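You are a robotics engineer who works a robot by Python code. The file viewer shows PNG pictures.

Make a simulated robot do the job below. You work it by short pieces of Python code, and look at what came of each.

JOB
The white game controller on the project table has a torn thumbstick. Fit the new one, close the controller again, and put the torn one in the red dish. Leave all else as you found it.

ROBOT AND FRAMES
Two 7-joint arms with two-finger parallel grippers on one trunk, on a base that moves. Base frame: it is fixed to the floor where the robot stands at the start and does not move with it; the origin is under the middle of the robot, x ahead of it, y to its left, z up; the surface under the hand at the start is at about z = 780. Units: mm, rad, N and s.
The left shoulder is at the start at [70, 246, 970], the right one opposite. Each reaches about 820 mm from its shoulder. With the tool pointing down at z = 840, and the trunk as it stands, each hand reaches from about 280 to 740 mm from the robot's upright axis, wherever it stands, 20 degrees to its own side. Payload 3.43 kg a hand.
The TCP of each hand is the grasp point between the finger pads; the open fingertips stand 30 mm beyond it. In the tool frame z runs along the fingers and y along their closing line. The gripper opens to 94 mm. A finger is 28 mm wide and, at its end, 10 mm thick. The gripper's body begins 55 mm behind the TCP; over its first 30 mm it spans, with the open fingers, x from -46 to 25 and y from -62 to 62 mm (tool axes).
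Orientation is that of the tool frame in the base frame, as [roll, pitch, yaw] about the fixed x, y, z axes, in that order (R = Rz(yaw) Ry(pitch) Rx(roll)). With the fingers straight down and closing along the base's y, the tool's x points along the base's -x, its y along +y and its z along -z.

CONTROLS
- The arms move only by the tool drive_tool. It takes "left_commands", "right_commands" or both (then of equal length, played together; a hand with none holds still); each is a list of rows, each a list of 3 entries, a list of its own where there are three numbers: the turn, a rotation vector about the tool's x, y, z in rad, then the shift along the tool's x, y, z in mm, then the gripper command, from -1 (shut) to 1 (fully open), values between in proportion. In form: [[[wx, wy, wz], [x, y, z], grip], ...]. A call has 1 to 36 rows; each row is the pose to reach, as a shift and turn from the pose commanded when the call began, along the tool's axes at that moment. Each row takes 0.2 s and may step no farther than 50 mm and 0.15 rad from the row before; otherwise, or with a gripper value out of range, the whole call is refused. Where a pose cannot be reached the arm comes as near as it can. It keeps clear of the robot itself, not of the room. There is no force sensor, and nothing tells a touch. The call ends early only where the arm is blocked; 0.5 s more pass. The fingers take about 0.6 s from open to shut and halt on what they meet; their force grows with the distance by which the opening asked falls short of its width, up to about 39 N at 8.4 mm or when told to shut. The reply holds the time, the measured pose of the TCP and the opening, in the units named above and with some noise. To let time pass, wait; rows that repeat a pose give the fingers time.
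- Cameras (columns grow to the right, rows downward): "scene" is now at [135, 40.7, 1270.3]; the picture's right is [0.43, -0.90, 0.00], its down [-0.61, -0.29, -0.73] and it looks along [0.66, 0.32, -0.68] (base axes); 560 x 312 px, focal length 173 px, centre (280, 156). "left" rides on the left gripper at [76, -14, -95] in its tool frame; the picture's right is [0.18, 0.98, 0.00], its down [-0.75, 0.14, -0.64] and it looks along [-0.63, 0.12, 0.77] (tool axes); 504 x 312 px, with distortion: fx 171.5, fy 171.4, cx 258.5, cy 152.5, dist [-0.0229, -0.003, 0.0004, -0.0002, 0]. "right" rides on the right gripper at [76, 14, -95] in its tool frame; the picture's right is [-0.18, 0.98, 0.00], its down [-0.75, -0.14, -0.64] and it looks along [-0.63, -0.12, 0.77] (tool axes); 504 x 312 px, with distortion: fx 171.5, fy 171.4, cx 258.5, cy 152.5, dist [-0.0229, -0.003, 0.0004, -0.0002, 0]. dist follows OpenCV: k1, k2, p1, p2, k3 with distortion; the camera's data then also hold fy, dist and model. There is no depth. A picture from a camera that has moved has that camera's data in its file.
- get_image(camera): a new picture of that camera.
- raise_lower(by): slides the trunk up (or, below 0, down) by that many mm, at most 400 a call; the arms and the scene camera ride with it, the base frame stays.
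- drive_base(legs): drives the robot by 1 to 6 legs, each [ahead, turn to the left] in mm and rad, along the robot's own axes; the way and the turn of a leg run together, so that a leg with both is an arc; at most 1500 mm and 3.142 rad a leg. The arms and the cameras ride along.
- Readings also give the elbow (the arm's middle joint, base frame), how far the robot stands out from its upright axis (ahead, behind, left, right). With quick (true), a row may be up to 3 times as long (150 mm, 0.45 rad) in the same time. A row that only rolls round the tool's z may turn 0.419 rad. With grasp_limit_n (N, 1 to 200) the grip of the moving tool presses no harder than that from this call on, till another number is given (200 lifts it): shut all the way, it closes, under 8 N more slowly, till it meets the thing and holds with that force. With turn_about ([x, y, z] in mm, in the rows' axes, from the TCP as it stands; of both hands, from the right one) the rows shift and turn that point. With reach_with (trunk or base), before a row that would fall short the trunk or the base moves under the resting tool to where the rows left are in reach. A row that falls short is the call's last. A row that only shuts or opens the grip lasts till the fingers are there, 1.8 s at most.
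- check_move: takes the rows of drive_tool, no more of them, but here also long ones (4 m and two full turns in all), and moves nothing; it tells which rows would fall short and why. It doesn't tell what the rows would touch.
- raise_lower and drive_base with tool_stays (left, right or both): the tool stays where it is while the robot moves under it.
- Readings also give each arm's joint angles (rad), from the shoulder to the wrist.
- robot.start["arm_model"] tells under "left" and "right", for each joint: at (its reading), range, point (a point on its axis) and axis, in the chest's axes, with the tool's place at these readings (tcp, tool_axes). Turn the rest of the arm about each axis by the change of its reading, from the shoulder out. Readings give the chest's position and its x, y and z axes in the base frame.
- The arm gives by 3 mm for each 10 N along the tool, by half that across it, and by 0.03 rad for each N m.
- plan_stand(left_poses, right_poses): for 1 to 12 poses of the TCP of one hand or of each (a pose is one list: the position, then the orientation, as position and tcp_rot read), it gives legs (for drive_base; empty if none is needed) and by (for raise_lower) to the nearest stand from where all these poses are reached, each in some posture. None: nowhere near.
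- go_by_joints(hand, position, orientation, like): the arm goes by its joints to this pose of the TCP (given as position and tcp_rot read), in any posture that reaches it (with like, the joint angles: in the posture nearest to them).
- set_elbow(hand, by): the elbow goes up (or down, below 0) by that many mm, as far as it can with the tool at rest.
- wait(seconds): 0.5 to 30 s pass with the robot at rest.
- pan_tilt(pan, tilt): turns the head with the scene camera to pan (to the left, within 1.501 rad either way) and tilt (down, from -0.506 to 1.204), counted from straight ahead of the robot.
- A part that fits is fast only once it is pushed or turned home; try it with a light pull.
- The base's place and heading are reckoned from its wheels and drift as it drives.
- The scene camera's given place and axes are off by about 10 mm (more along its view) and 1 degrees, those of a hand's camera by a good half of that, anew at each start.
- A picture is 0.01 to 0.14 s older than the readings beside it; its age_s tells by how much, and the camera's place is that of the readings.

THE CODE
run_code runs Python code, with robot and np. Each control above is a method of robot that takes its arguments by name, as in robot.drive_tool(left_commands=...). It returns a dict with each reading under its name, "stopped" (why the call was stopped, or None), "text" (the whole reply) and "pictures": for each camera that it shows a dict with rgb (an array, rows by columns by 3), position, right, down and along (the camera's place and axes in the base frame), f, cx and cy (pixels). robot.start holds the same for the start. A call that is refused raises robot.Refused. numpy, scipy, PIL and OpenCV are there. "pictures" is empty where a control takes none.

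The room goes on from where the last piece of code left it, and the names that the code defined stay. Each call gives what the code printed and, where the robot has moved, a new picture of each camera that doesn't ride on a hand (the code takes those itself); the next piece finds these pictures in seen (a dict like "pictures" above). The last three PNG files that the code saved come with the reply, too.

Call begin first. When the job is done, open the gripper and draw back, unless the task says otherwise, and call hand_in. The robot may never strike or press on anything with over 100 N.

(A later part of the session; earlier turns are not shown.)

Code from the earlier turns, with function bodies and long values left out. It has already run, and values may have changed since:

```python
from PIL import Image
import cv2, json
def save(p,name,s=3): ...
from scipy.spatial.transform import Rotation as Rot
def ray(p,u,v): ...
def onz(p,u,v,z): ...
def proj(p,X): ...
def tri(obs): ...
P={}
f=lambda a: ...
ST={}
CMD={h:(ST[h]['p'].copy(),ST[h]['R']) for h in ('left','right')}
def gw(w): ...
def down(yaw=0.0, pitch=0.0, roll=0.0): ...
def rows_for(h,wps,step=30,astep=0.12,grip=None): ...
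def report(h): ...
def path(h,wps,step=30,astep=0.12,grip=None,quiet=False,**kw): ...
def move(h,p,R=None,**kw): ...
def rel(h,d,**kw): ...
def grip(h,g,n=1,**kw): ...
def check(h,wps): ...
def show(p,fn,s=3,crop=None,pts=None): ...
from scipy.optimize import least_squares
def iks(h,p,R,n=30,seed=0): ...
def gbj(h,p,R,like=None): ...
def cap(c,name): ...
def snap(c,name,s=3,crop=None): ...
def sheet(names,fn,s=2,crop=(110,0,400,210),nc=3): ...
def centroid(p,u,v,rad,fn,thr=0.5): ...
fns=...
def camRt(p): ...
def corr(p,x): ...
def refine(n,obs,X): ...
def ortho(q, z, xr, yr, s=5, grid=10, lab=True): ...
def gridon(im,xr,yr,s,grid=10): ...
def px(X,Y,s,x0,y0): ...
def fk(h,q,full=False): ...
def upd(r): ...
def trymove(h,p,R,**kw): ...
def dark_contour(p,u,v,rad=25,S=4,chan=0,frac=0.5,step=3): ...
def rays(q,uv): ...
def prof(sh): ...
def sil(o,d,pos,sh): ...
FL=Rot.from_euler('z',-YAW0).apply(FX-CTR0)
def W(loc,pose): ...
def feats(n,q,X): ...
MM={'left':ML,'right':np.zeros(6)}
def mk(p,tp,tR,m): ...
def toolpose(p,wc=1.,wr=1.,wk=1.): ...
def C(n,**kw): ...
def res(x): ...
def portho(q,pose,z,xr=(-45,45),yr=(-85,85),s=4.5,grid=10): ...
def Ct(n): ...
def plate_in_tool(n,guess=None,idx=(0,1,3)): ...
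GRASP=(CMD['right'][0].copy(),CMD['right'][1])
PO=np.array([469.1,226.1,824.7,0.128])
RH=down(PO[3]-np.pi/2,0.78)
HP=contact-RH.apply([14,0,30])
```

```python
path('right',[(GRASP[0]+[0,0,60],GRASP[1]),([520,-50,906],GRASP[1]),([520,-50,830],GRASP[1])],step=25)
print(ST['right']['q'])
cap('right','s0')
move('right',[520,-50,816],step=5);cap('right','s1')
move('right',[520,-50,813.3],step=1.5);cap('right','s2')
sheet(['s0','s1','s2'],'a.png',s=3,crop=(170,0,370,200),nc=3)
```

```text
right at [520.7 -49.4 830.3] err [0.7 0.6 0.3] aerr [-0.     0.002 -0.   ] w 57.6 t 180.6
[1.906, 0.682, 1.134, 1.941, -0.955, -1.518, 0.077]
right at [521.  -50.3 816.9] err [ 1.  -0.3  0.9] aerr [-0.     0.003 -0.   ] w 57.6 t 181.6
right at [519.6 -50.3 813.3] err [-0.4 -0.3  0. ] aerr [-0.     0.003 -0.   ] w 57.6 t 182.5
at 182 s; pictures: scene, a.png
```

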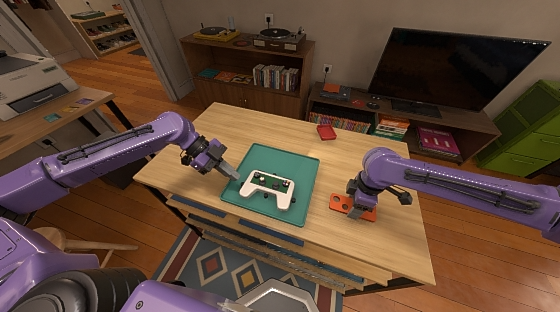

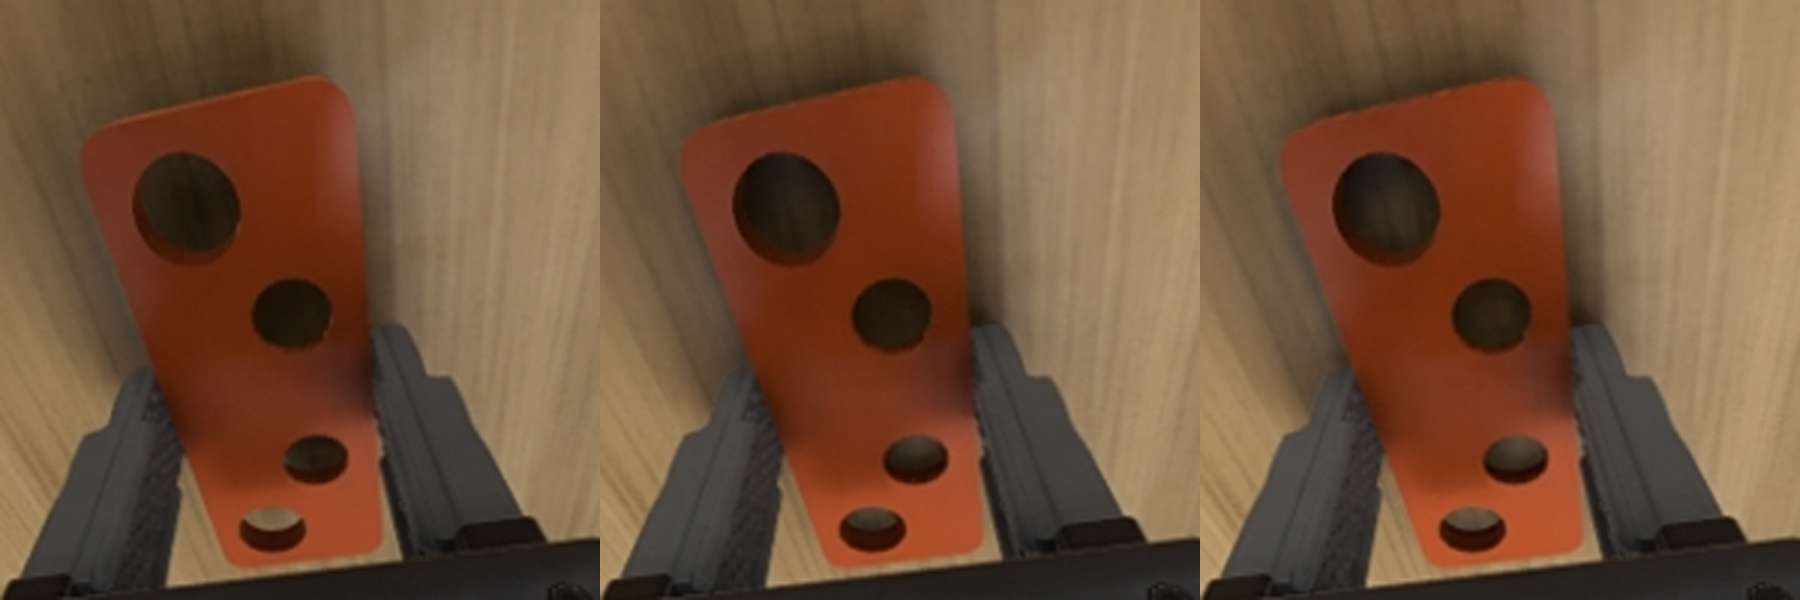

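```python
move('right',[520,-50,812.8])
grip('right',gw(63));grip('right',gw(76));cap('right','s3')
PARK=(CMD['right'][0].copy(),CMD['right'][1])
rel('right',[0,0,90],step=20)
move('left',[430,290,915],down(-1.2,0.3),grip=1.0)
poses=[([458,235,885],down(-1.44)),([458,235,885],down(-1.44,0.6)),([465,245,885],down(0.128)),([470,245,885],down(0.128,0.55))]
for i,(p,R) in enumerate(poses):
    if trymove('left',p,R): robot.wait(seconds=0.5); cap('left','u%d'%i)
sheet(['s2','s3'],'a.png',s=3,crop=(170,0,370,200),nc=2)
sheet(['u0','u1','u2','u3'],'b.png',s=4,crop=(150,0,370,170),nc=2)
```

```text
right at [519.6 -50.3 813.3] err [-0.4 -0.3  0.5] aerr [-0.     0.003 -0.   ] w 57.6 t 182.9
right at [520.4 -50.8 812.4] err [ 0.4 -0.8 -0.4] aerr [-0.     0.003 -0.   ] w 62.5 t 183.4
right at [520.7 -50.9 813.7] err [ 0.7 -0.9  0.9] aerr [-0.     0.003 -0.   ] w 75.5 t 184.0
right at [520.1 -51.1 902. ] err [ 0.1 -1.1 -0.8] aerr [ 0.002  0.002 -0.   ] w 75.5 t 185.5
left at [428.  290.6 915.2] err [-2.   0.6  0.2] aerr [-0.002 -0.001  0.003] w 93.6 t 187.0
left at [456.8 235.1 884.1] err [-1.2  0.1 -0.9] aerr [ 0.006 -0.001 -0.003] w 93.6 t 188.4
left at [457.3 235.4 884.3] err [-0.7  0.4 -0.7] aerr [-0.001 -0.004 -0.001] w 93.6 t 190.4
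left at [463.7 245.6 884.9] err [-1.3  0.6 -0.1] aerr [ 0.001  0.002 -0.002] w 93.6 t 194.2
left at [469.9 244.2 884. ] err [-0.1 -0.8 -1. ] aerr [-0.001 -0.     0.002] w 93.6 t 196.2
at 197 s; pictures: scene, a.png, b.png
```

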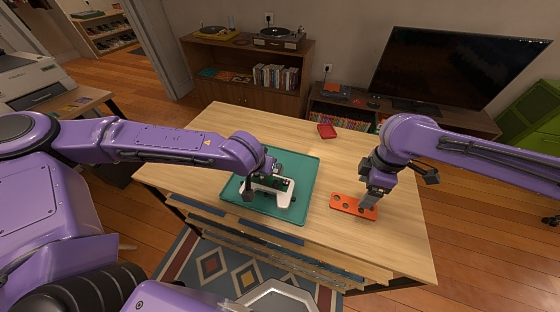

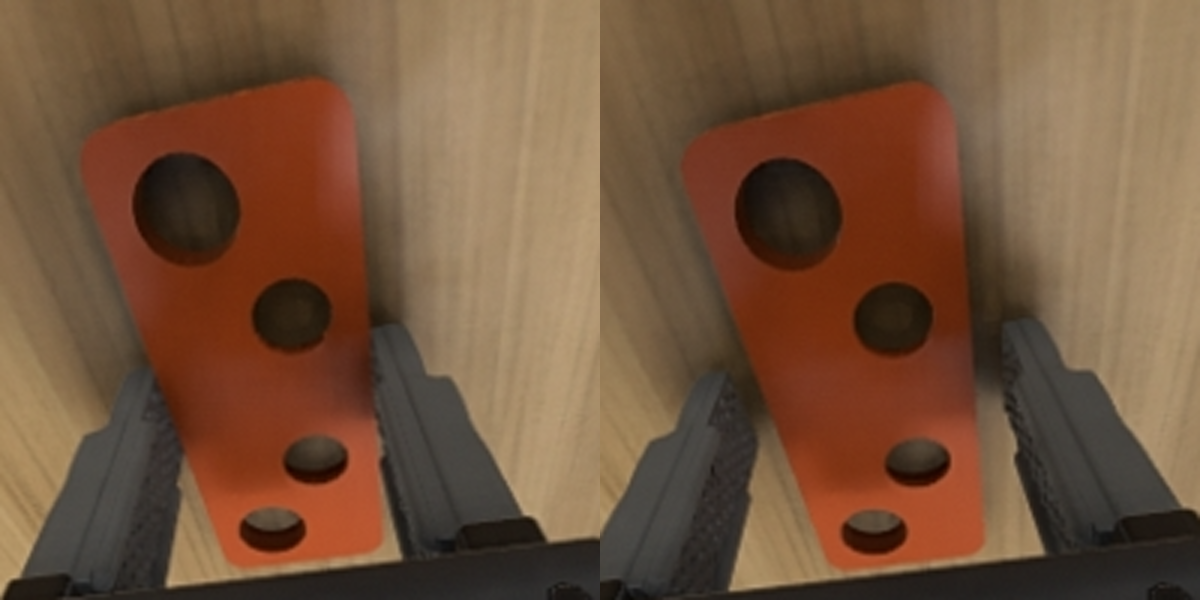

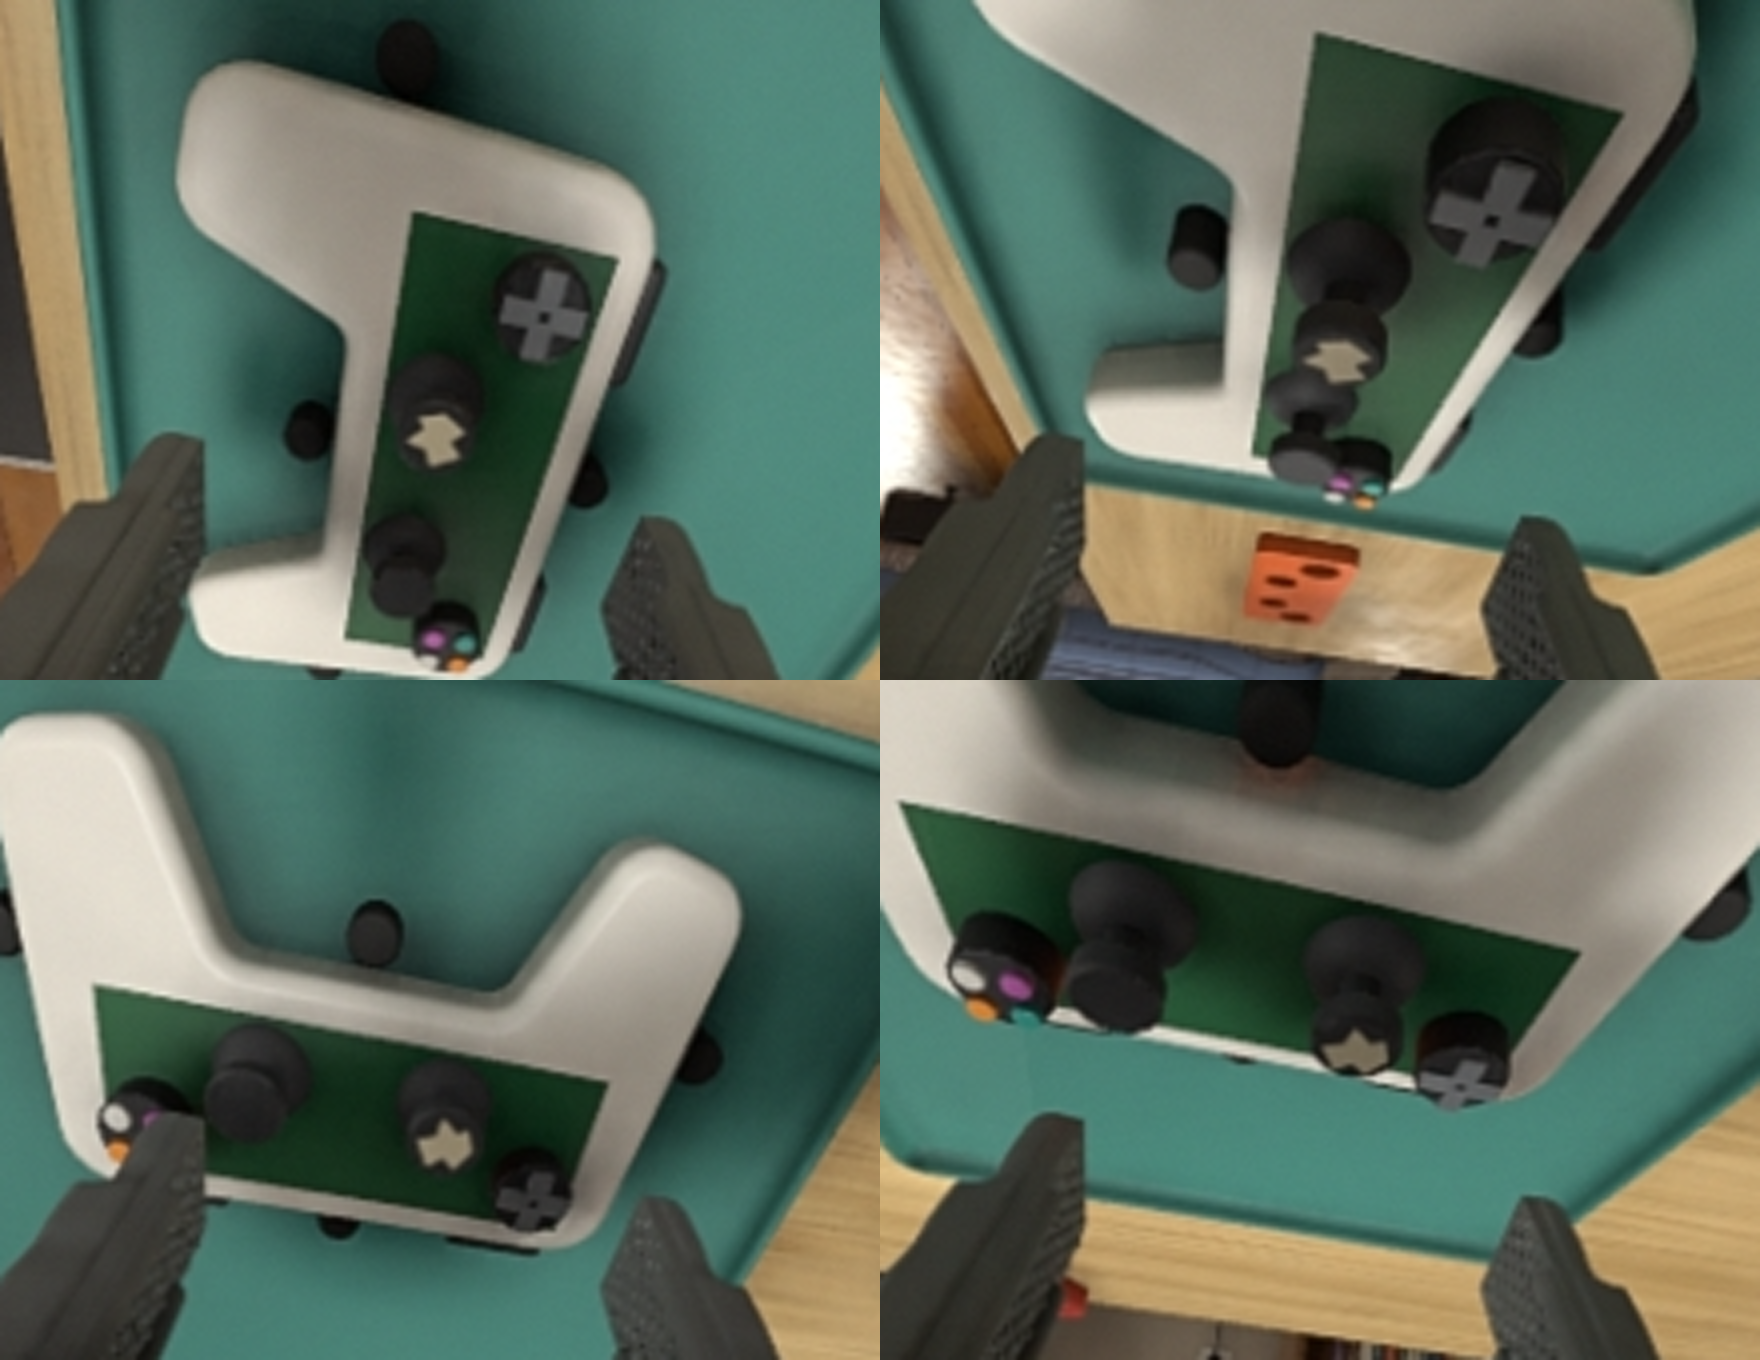

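```python
from scipy.ndimage import map_coordinates
UN=['u0','u1','u2','u3']
print([tri([(C(n),(X-880*(i%2)+.5)/4-.5+150,(Y-680*(i//2)+.5)/4-.5) for i,(n,(X,Y)) in enumerate(zip(UN,c)) if X]) for c in [[(413,211),(1315,32),(610,1081),(1582,952)],[(344,638),(1251,456),(93,984),(899,801)],[(620,259),(1624,113),(0,0),(0,0)]]])
def edge_obs(p,q,pose,B,rng=3.0):
    # B: x0,x1,y0,y1,z of the board in the plate frame
    g=np.asarray(p['rgb']).astype(float);w=g[...,0]*.5+g[...,2]*.5;out=[]
    for e in range(4):
        ts=np.linspace(B[2]+3,B[3]-3,40) if e<2 else np.linspace(B[0]+3,B[1]-3,16)
        for t in ts:
            loc=np.array([B[e],t,B[4]]) if e<2 else np.array([t,B[e],B[4]])
            nv=np.zeros(3);nv[0 if e<2 else 1]=(-1 if e%2==0 else 1)
            tv=np.array([nv[1],-nv[0],0])
            a,b,c=proj(q,W(np.array([loc,loc+nv,loc+tv]),pose));tt=(c-a)/np.linalg.norm(c-a);nn=np.array([-tt[1],tt[0]]);nn*=np.sign(nn@(b-a))
            if not(6<a[0]<497 and 6<a[1]<305): continue
            ss=np.arange(-rng,rng+.01,.25);xy=a+ss[:,None]*nn
            v=map_coordinates(w,[xy[:,1],xy[:,0]],order=1);gi=[map_coordinates(g[...,k],[xy[:2,1],xy[:2,0]],order=1).mean() for k in range(3)]
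            lo,hi=v[:3].mean(),v[-3:].mean();go=[map_coordinates(g[...,k],[xy[-2:,1],xy[-2:,0]],order=1).mean() for k in range(3)]
            if hi-lo<45 or gi[1]<gi[0]+3 or gi[1]<gi[2]+6 or go[0]<go[1]-6: continue
            k=np.argmax(v>(lo+hi)/2)
            if k==0: continue
            s0=ss[k-1]+.25*((lo+hi)/2-v[k-1])/(v[k]-v[k-1]);out.append((e,t,*(a+s0*nn),*nn))
    return np.array(out).reshape(-1,6)
def edge_res(q,pose,B,ob):
    if len(ob)==0: return np.zeros(0)
    e=ob[:,0].astype(int);Bv=np.array(B)[e]
    loc=np.c_[np.where(e<2,Bv,ob[:,1]),np.where(e<2,ob[:,1],Bv),np.full(len(e),B[4])]
    return ((proj(q,W(loc,pose))-ob[:,2:4])*ob[:,4:6]).sum(1)
ims=[portho(C(n),PO,-10.3,s=4.5) for n in UN]
Image.fromarray(np.vstack([np.hstack(ims[i:i+2]) for i in (0,2)])).save('o.png')
```

```text
[(array([437.73123532, 287.90269151, 813.8100709 ]), [0.4, 0.3, 0.3, 0.4]), (array([454.16331752, 158.2242224 , 813.67847549]), [0.6, 0.5, 0.4, 0.6]), (array([486.28579662, 293.8763197 , 813.60784156]), [0.2, 0.2])]
at 197 s; pictures: o.png
```

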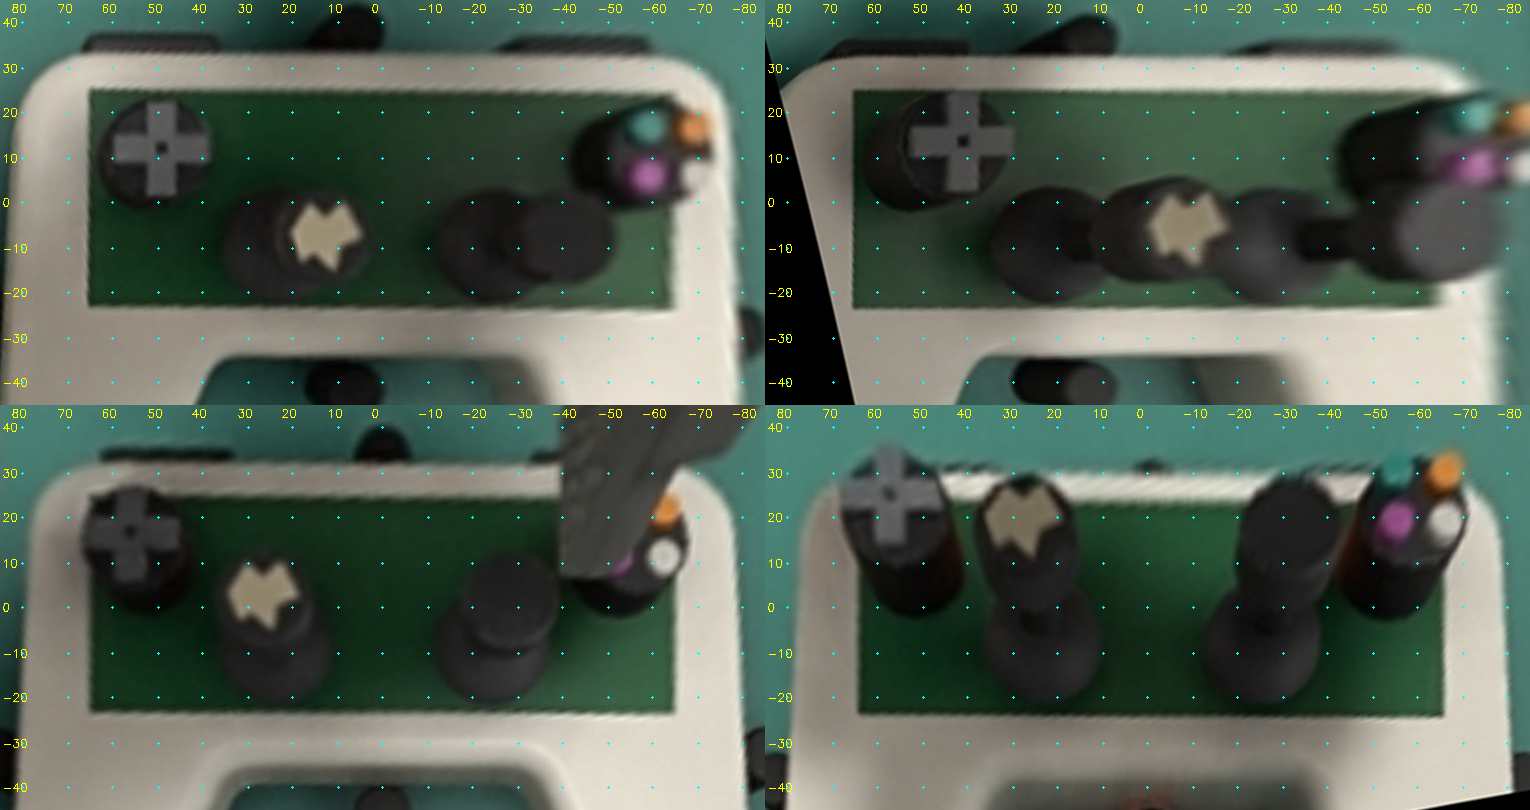

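```python
def shiftcam(p,x):
    tp,tR=toolpose(p);return mk(p,tp+x[:3],Rot.from_rotvec(x[3:6])*tR,MM[p['hand']])
def fit_board(names,pose,B,free=False):
    pose=np.array(pose,float);xs=np.zeros((len(names),6))
    for it in range(2):
        ob=[edge_obs(P[n],shiftcam(P[n],x),pose,B) for n,x in zip(names,xs)]
        def res(x):
            Bb=[-x[4],x[4],-x[5],x[5],B[4]] if free else B;xs=x[6:].reshape(-1,6)
            return np.r_[np.concatenate([edge_res(shiftcam(P[n],xx),x[:4],Bb,o) for n,xx,o in zip(names,xs,ob)])/0.5,(xs/[.55,.55,.55,.002,.002,.002]).ravel(),(x[4:6]-[B[1],B[3]])/3,(x[2]-pose[2])/2]
        s=least_squares(res,np.r_[pose,B[1],B[3],xs.ravel()],loss='soft_l1');pose=s.x[:4];xs=s.x[6:].reshape(-1,6)
        if free: B=[-s.x[4],s.x[4],-s.x[5],s.x[5],B[4]]
    print('n',[len(o) for o in ob],'rms',np.std(s.fun[:sum(map(len,ob))])*.5)
    return pose,B,{n:shiftcam(P[n],x) for n,x in zip(names,xs)},xs
PB,BB,QU,xs=fit_board(UN,PO+[0.5,0,0,0],[-24.3,24.3,-65,65,-10.5],True);print(PB.round(3),np.round(BB,2),xs.round(2)[:,:3])
print('star',Rot.from_euler('z',-PB[3]).apply(tri([(QU[n],*centroid(P[n],*proj(QU[n],W(FL[2],PB))[0],13,fns[2][1])) for n in UN])[0]-PB[:3]))
def circ(c,r,n=36): 
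    t=np.linspace(0,2*np.pi,n,endpoint=False);return np.array(c)+np.c_[r*np.cos(t),r*np.sin(t),0*t]
def overlay(q,pts3,c3,half=32,s=7,gam=0.55):
    u,v=proj(q,c3)[0];x0=int(np.clip(u-half,0,504-2*half));y0=int(np.clip(v-half,0,312-2*half))
    a=(255*(np.asarray(q['rgb'])[y0:y0+2*half,x0:x0+2*half]/255.)**gam).astype(np.uint8)
    im=np.ascontiguousarray(cv2.resize(a,None,fx=s,fy=s,interpolation=cv2.INTER_CUBIC))
    if pts3 is not None:
        for u,v in proj(q,pts3): cv2.circle(im,(int((u-x0+.5)*s),int((v-y0+.5)*s)),1,(0,255,255),-1)
    return im
ims=[]
for yy in (23.8,-23.8):
    pts=W(np.vstack([circ([-10.1,yy,12.5],9.1),circ([-10.1,yy,-8.3],12.6)]),PB)
    ims.append(np.hstack([overlay(QU[n],pts,W([-10.1,yy,2],PB)) for n in UN]))
Image.fromarray(np.vstack(ims)).save('o.png')
```

```text
n [96, 86, 82, 66] rms 0.15190948642819405
[4.69977e+02 2.26092e+02 8.24307e+02 1.24000e-01] [-24.23  24.23 -65.45  65.45 -10.5 ] [[ 0.03 -0.05  0.03]
 [ 0.2  -0.21 -0.62]
 [-0.27 -0.19  0.39]
 [ 0.02  0.65  0.07]]
star [-10.05546645  24.78580485  16.48782042]
at 197 s; pictures: o.png
```

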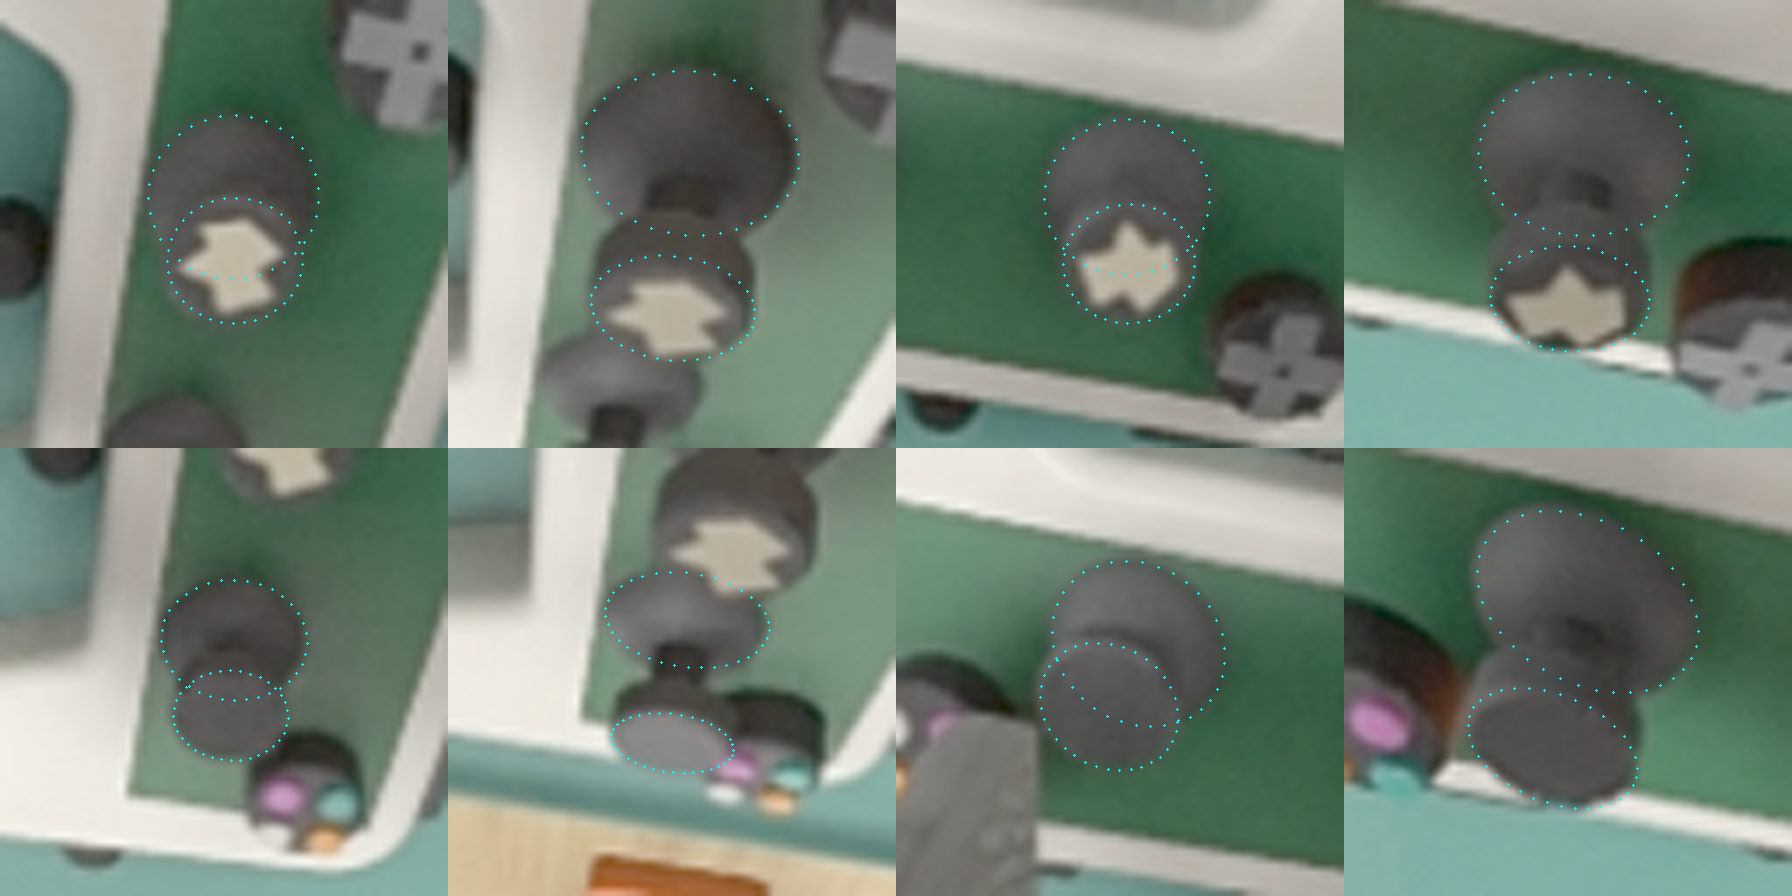

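```python
SL=np.array([-10.1,24.0,12.5])
RH2=down(PB[3]-np.pi/2,0.92)
contact=W([-50,60,-10.5],PB);HP2=contact-RH2.apply([14,0,30]);print(HP2)
move('left',[440,300,915],down(-0.6,0.55))
move('left',HP2+[0,20,40],RH2,grip=-1)
move('left',HP2+[0,0,8],RH2,step=12)
S=W(SL,PB);print(S)
RS=down(PB[3]+np.pi/2)
check('right',[([S[0],S[1]-60,920],RS),([S[0],S[1],900],RS),([S[0],S[1],857],RS)])
trymove('right',[S[0],S[1]-60,920],RS,grip=gw(30))
trymove('right',[S[0],S[1],885],RS,step=15)
robot.wait(seconds=0.5)
snap('right','v0',s=6,crop=(150,20,370,200));snap('left','v0l',s=5,crop=(180,20,400,210));snap('scene','v0s',s=6,crop=(160,100,330,230))
```

```text
[411.0088608 294.6911268 843.1199092]
left at [438.9 299.5 914.6] err [-1.1 -0.5 -0.4] aerr [-0.    -0.005 -0.003] w 93.6 t 198.7
left at [409.6 316.  884. ] err [-1.4  1.3  0.9] aerr [-0.004  0.    -0.004] w 49.8 t 201.0
left at [409.4 294.4 851.4] err [-1.6 -0.3  0.3] aerr [-0.005 -0.    -0.001] w 13.7 t 202.9
[456.97722667 248.65311482 836.80688182]
every row is in reach
right at [457.5 189.5 920.2] err [0.5 0.8 0.2] aerr [-0.     0.004  0.003] w 30.5 t 205.6
right at [456.4 249.6 886.5] err [-0.6  0.9  1.5] aerr [0.002 0.004 0.003] w 30.5 t 207.2
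at 208 s; pictures: scene, v0.png, v0l.png, v0s.png
```

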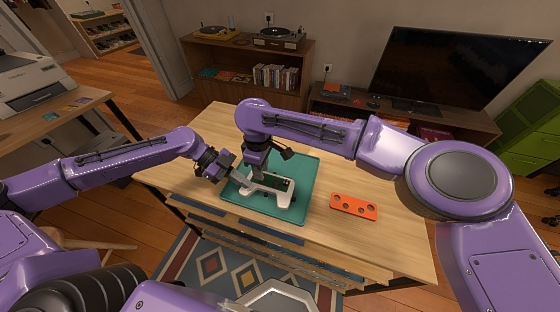

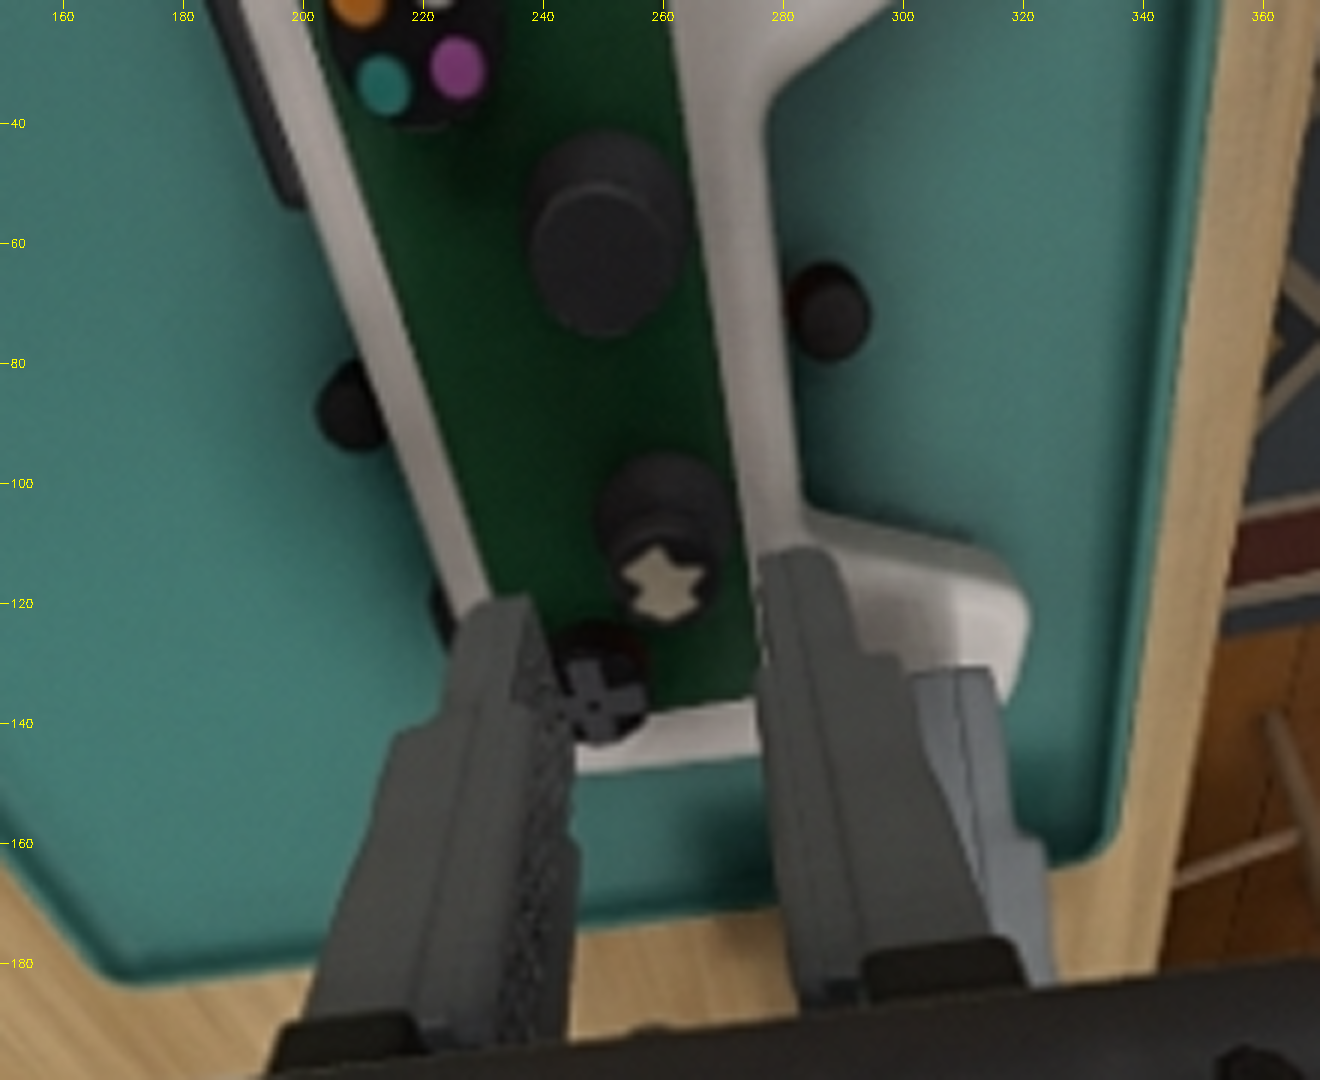

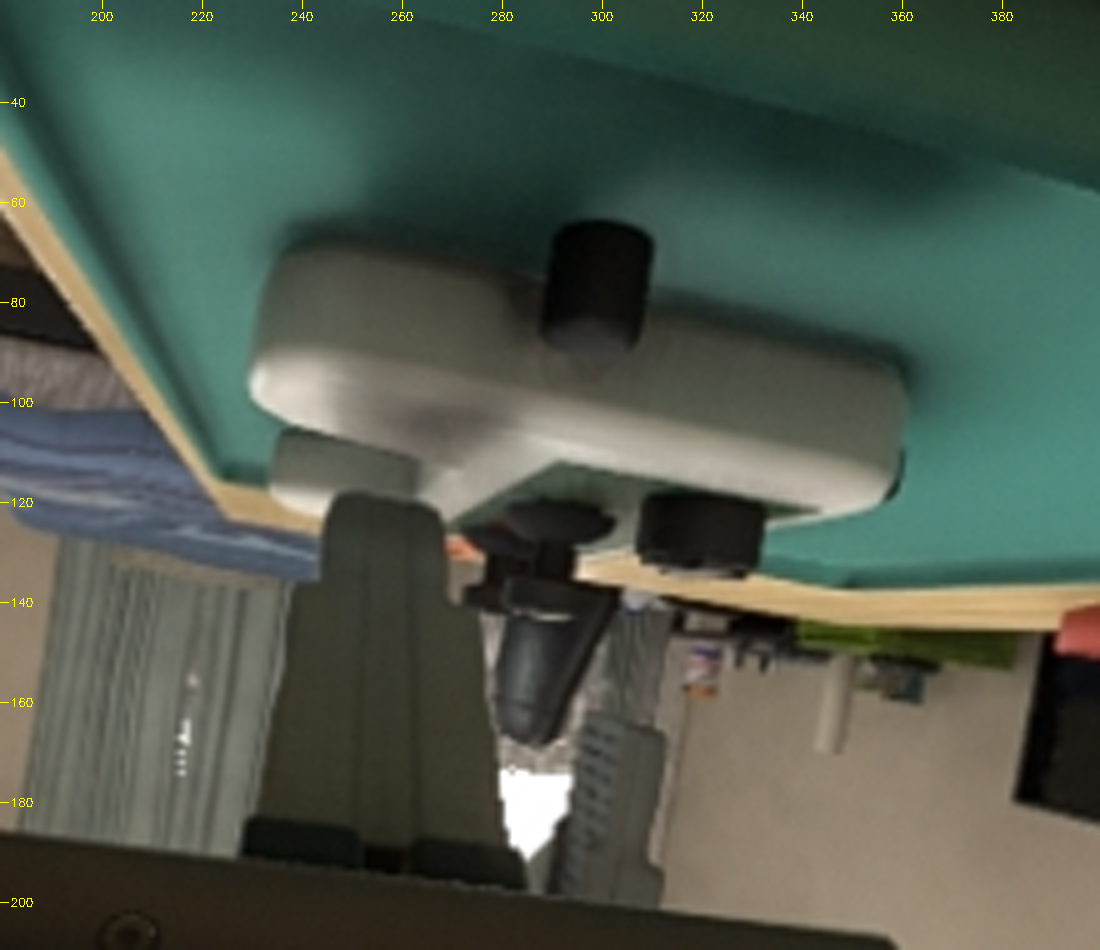

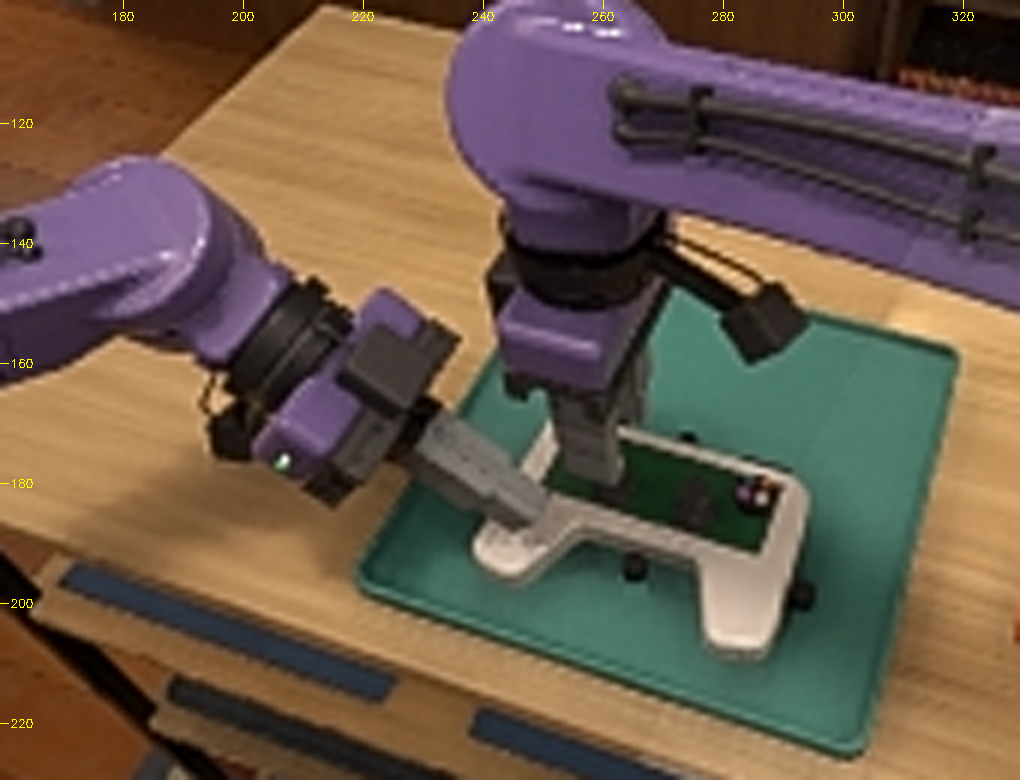

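```python
def star_tool(n,z):
    p=P[n];q=Ct(n);uv=proj(q,[0,0,z])[0];c=centroid(p,*uv,12,fns[2][1]);return onz(q,*c,z)
print(star_tool('v0',toolpose(P['v0'])[0][2]-S[2]))
move('left',HP2+[0,0,0],RH2,step=3)
move('left',HP2+[0.2,-1.6,-7.5],RH2,step=2)
move('right',[S[0],S[1],866],RS,step=8)
move('right',[S[0],S[1],857],RS,step=4)
robot.wait(seconds=0.5)
cap('right','v1');cap('left','v1l')
print(star_tool('v1',toolpose(P['v1'])[0][2]-S[2]),toolpose(P['v1l'],1,1,0)[0]-HP2)
show(P['v1'],'a.png',8,(200,70,340,190));show(P['v1l'],'b.png',6,(220,60,370,200))
```

```text
[ 0.45075991  0.7014299  49.04326919]
left at [410.3 295.  842.3] err [-0.7  0.3 -0.8] aerr [-0.005  0.     0.003] w 0.4 t 208.8
left at [411.9 293.1 841.9] err [0.7 0.  6.3] aerr [-0.012 -0.003  0.002] w 0.4 t 209.9
right at [456.4 247.2 866.4] err [-0.6 -1.5  0.4] aerr [-0.001  0.001  0.004] w 30.5 t 211.0
right at [456.2 248.7 857.7] err [-0.8  0.   0.7] aerr [-0.001  0.001  0.004] w 30.5 t 211.9
[-0.6656596  -1.24636833 20.62866897] [ 0.60054078 -1.8499917  -1.63747404]
at 212 s; pictures: scene, a.png, b.png
```

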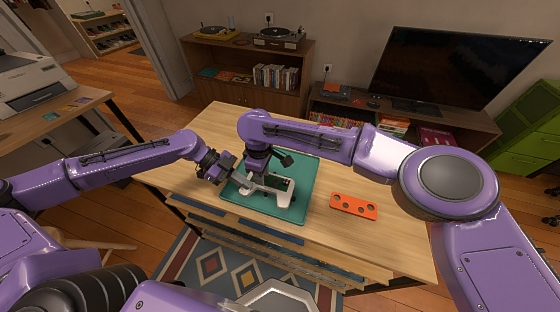

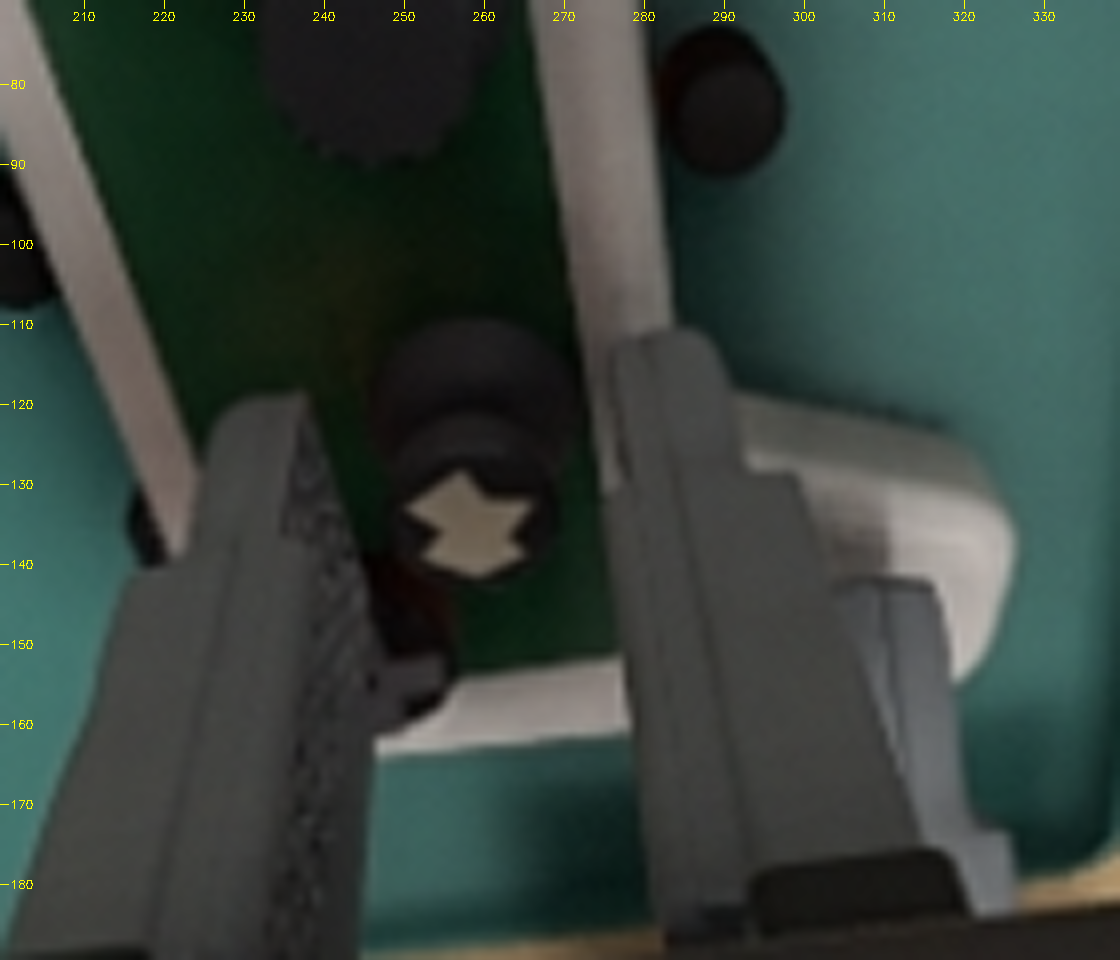

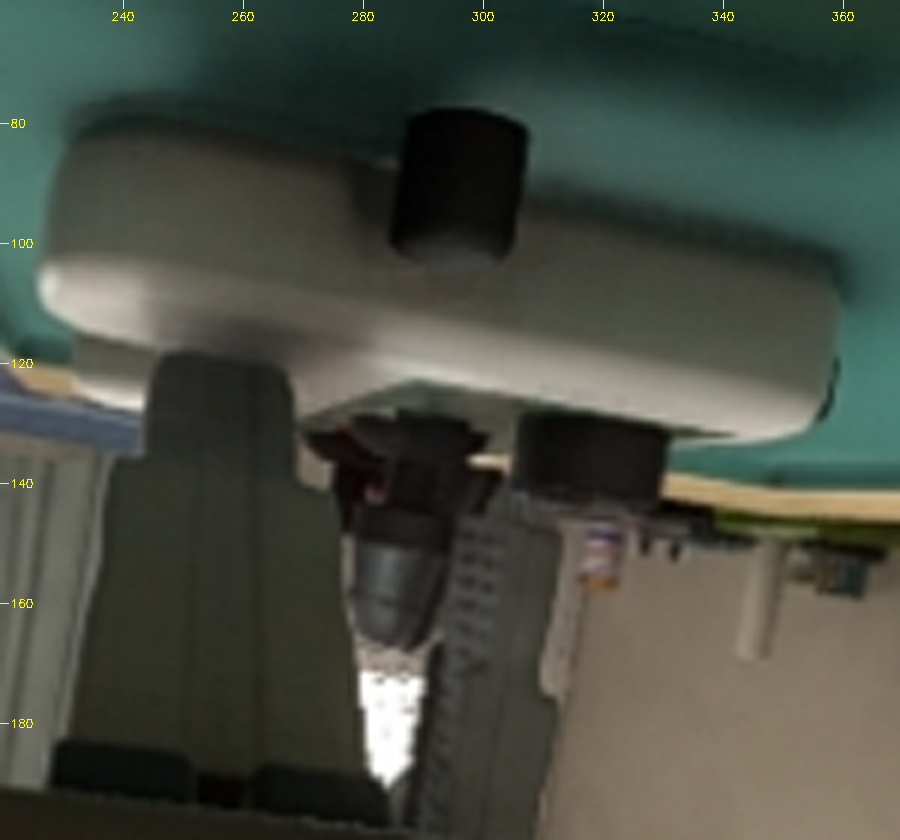

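```python
rel('right',[0.9,0.1,-0.3])
grip('right',-1,grasp_limit_n=30)
robot.wait(seconds=0.5)
cap('right','w0');cap('left','w0l');G2=CMD['right'][0].copy()
for i,dz in ((1,2.5),(2,5)):
    move('right',G2+[0,0,dz],RS,step=1.3);cap('right','w%d'%i);cap('left','w%dl'%i)
sheet(['w0l','w1l','w2l'],'b.png',s=4,crop=(220,60,370,190),nc=3)
sheet(['w0','w1','w2'],'a.png',s=4,crop=(190,40,340,190),nc=3)
```

```text
right at [456.8 248.4 858.5] err [-1.1 -0.4  1.8] aerr [-0.001  0.001  0.004] w 30.5 t 213.1
right at [456.9 248.5 858.9] err [-1.  -0.3  2.2] aerr [0.001 0.002 0.002] w 17.5 t 214.1
right at [456.9 248.5 858.9] err [-1.  -0.3 -0.3] aerr [ 0.003  0.001 -0.001] w 17.5 t 215.0
right at [457.2 249.3 860.3] err [-0.7  0.5 -1.4] aerr [ 0.005  0.003 -0.003] w 17.5 t 215.8
at 216 s; pictures: scene, b.png, a.png
```

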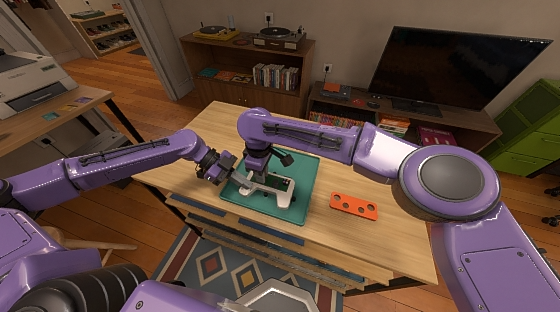

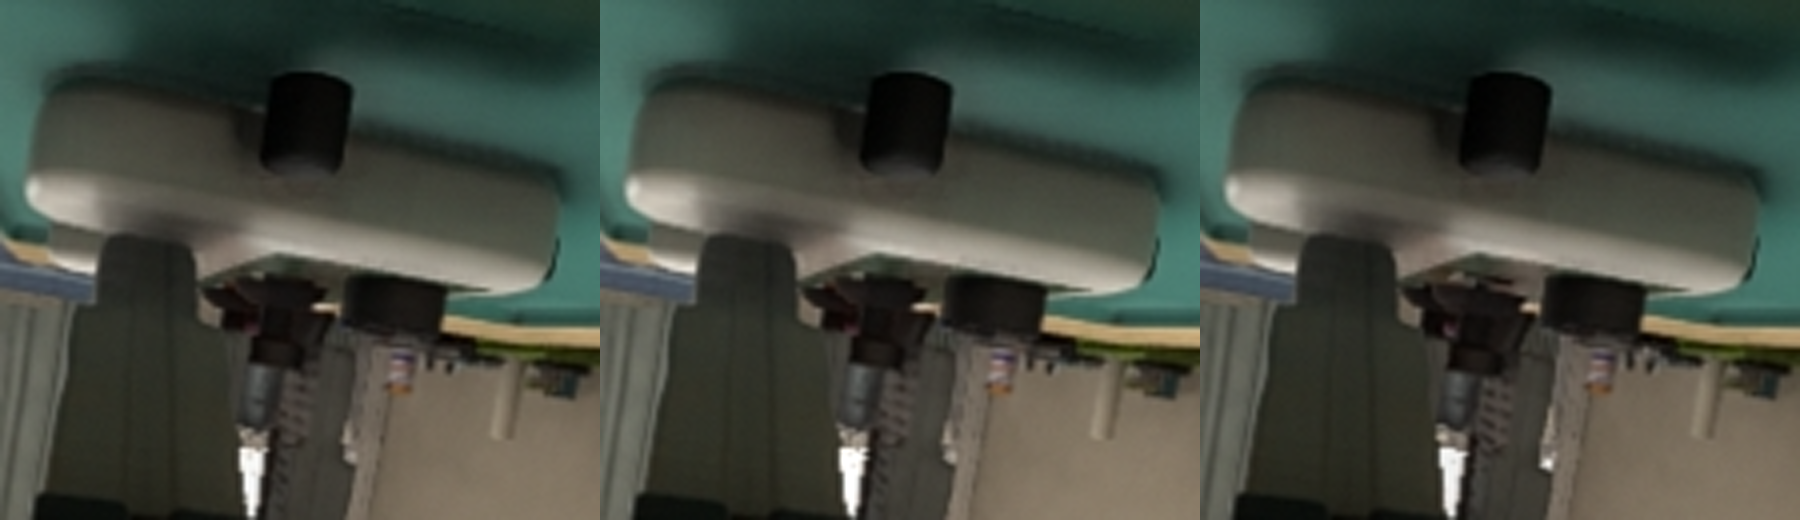

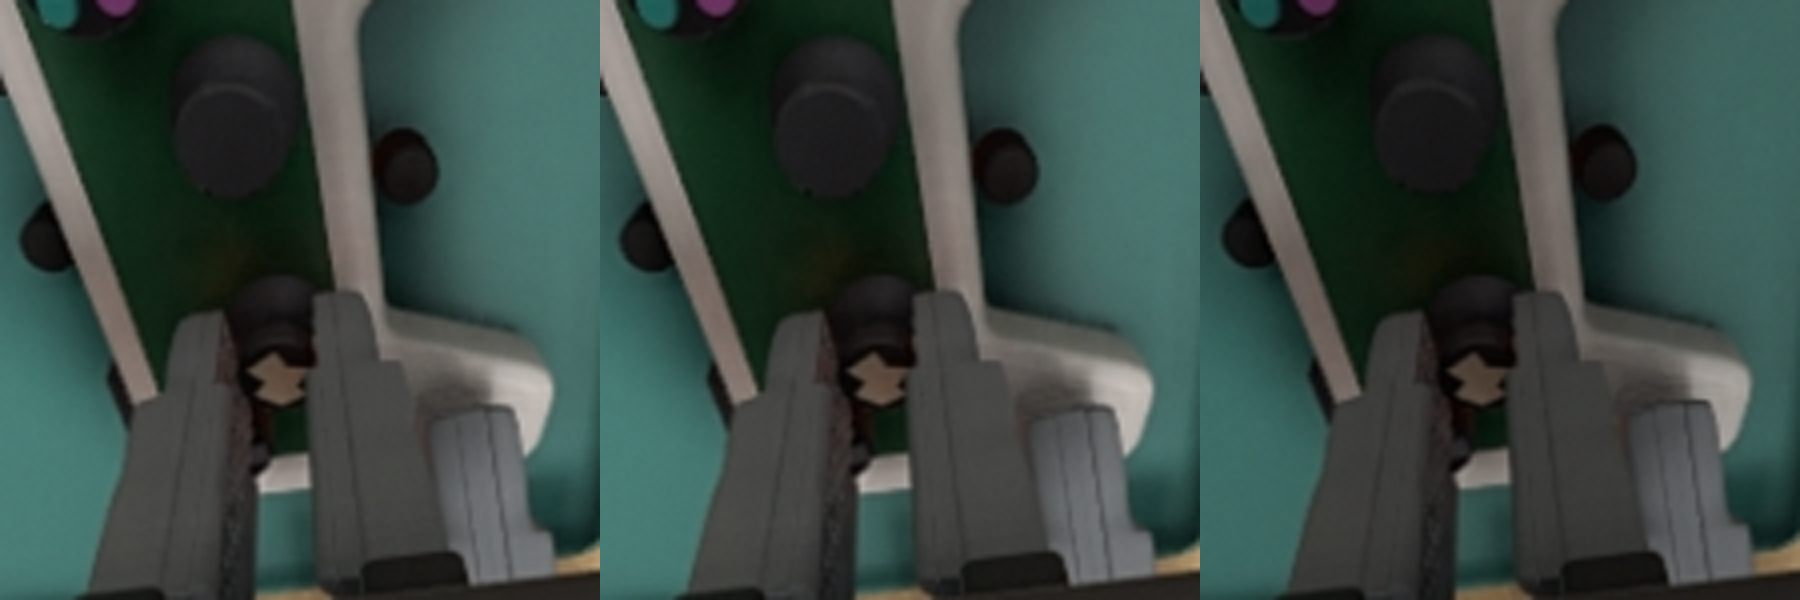

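```python
for i,dz in ((3,9),(4,14),(5,22)):
    move('right',G2+[-0.4,0,dz],RS,step=1.5);cap('right','w%d'%i);cap('left','w%dl'%i)
sheet(['w3l','w4l','w5l'],'b.png',s=4,crop=(220,60,370,190),nc=3)
sheet(['w3','w4','w5'],'a.png',s=4,crop=(190,40,340,190),nc=3)
```

```text
right at [456.8 248.4 866.6] err [-0.7 -0.4  0.9] aerr [ 0.003 -0.    -0.003] w 17.5 t 217.3
right at [456.2 249.1 870.3] err [-1.3  0.3 -0.4] aerr [ 0.003  0.001 -0.003] w 17.5 t 218.6
right at [456.2 248.9 877.6] err [-1.3  0.1 -1.1] aerr [ 0.003 -0.    -0.003] w 17.5 t 220.3
at 220 s; pictures: scene, b.png, a.png
```

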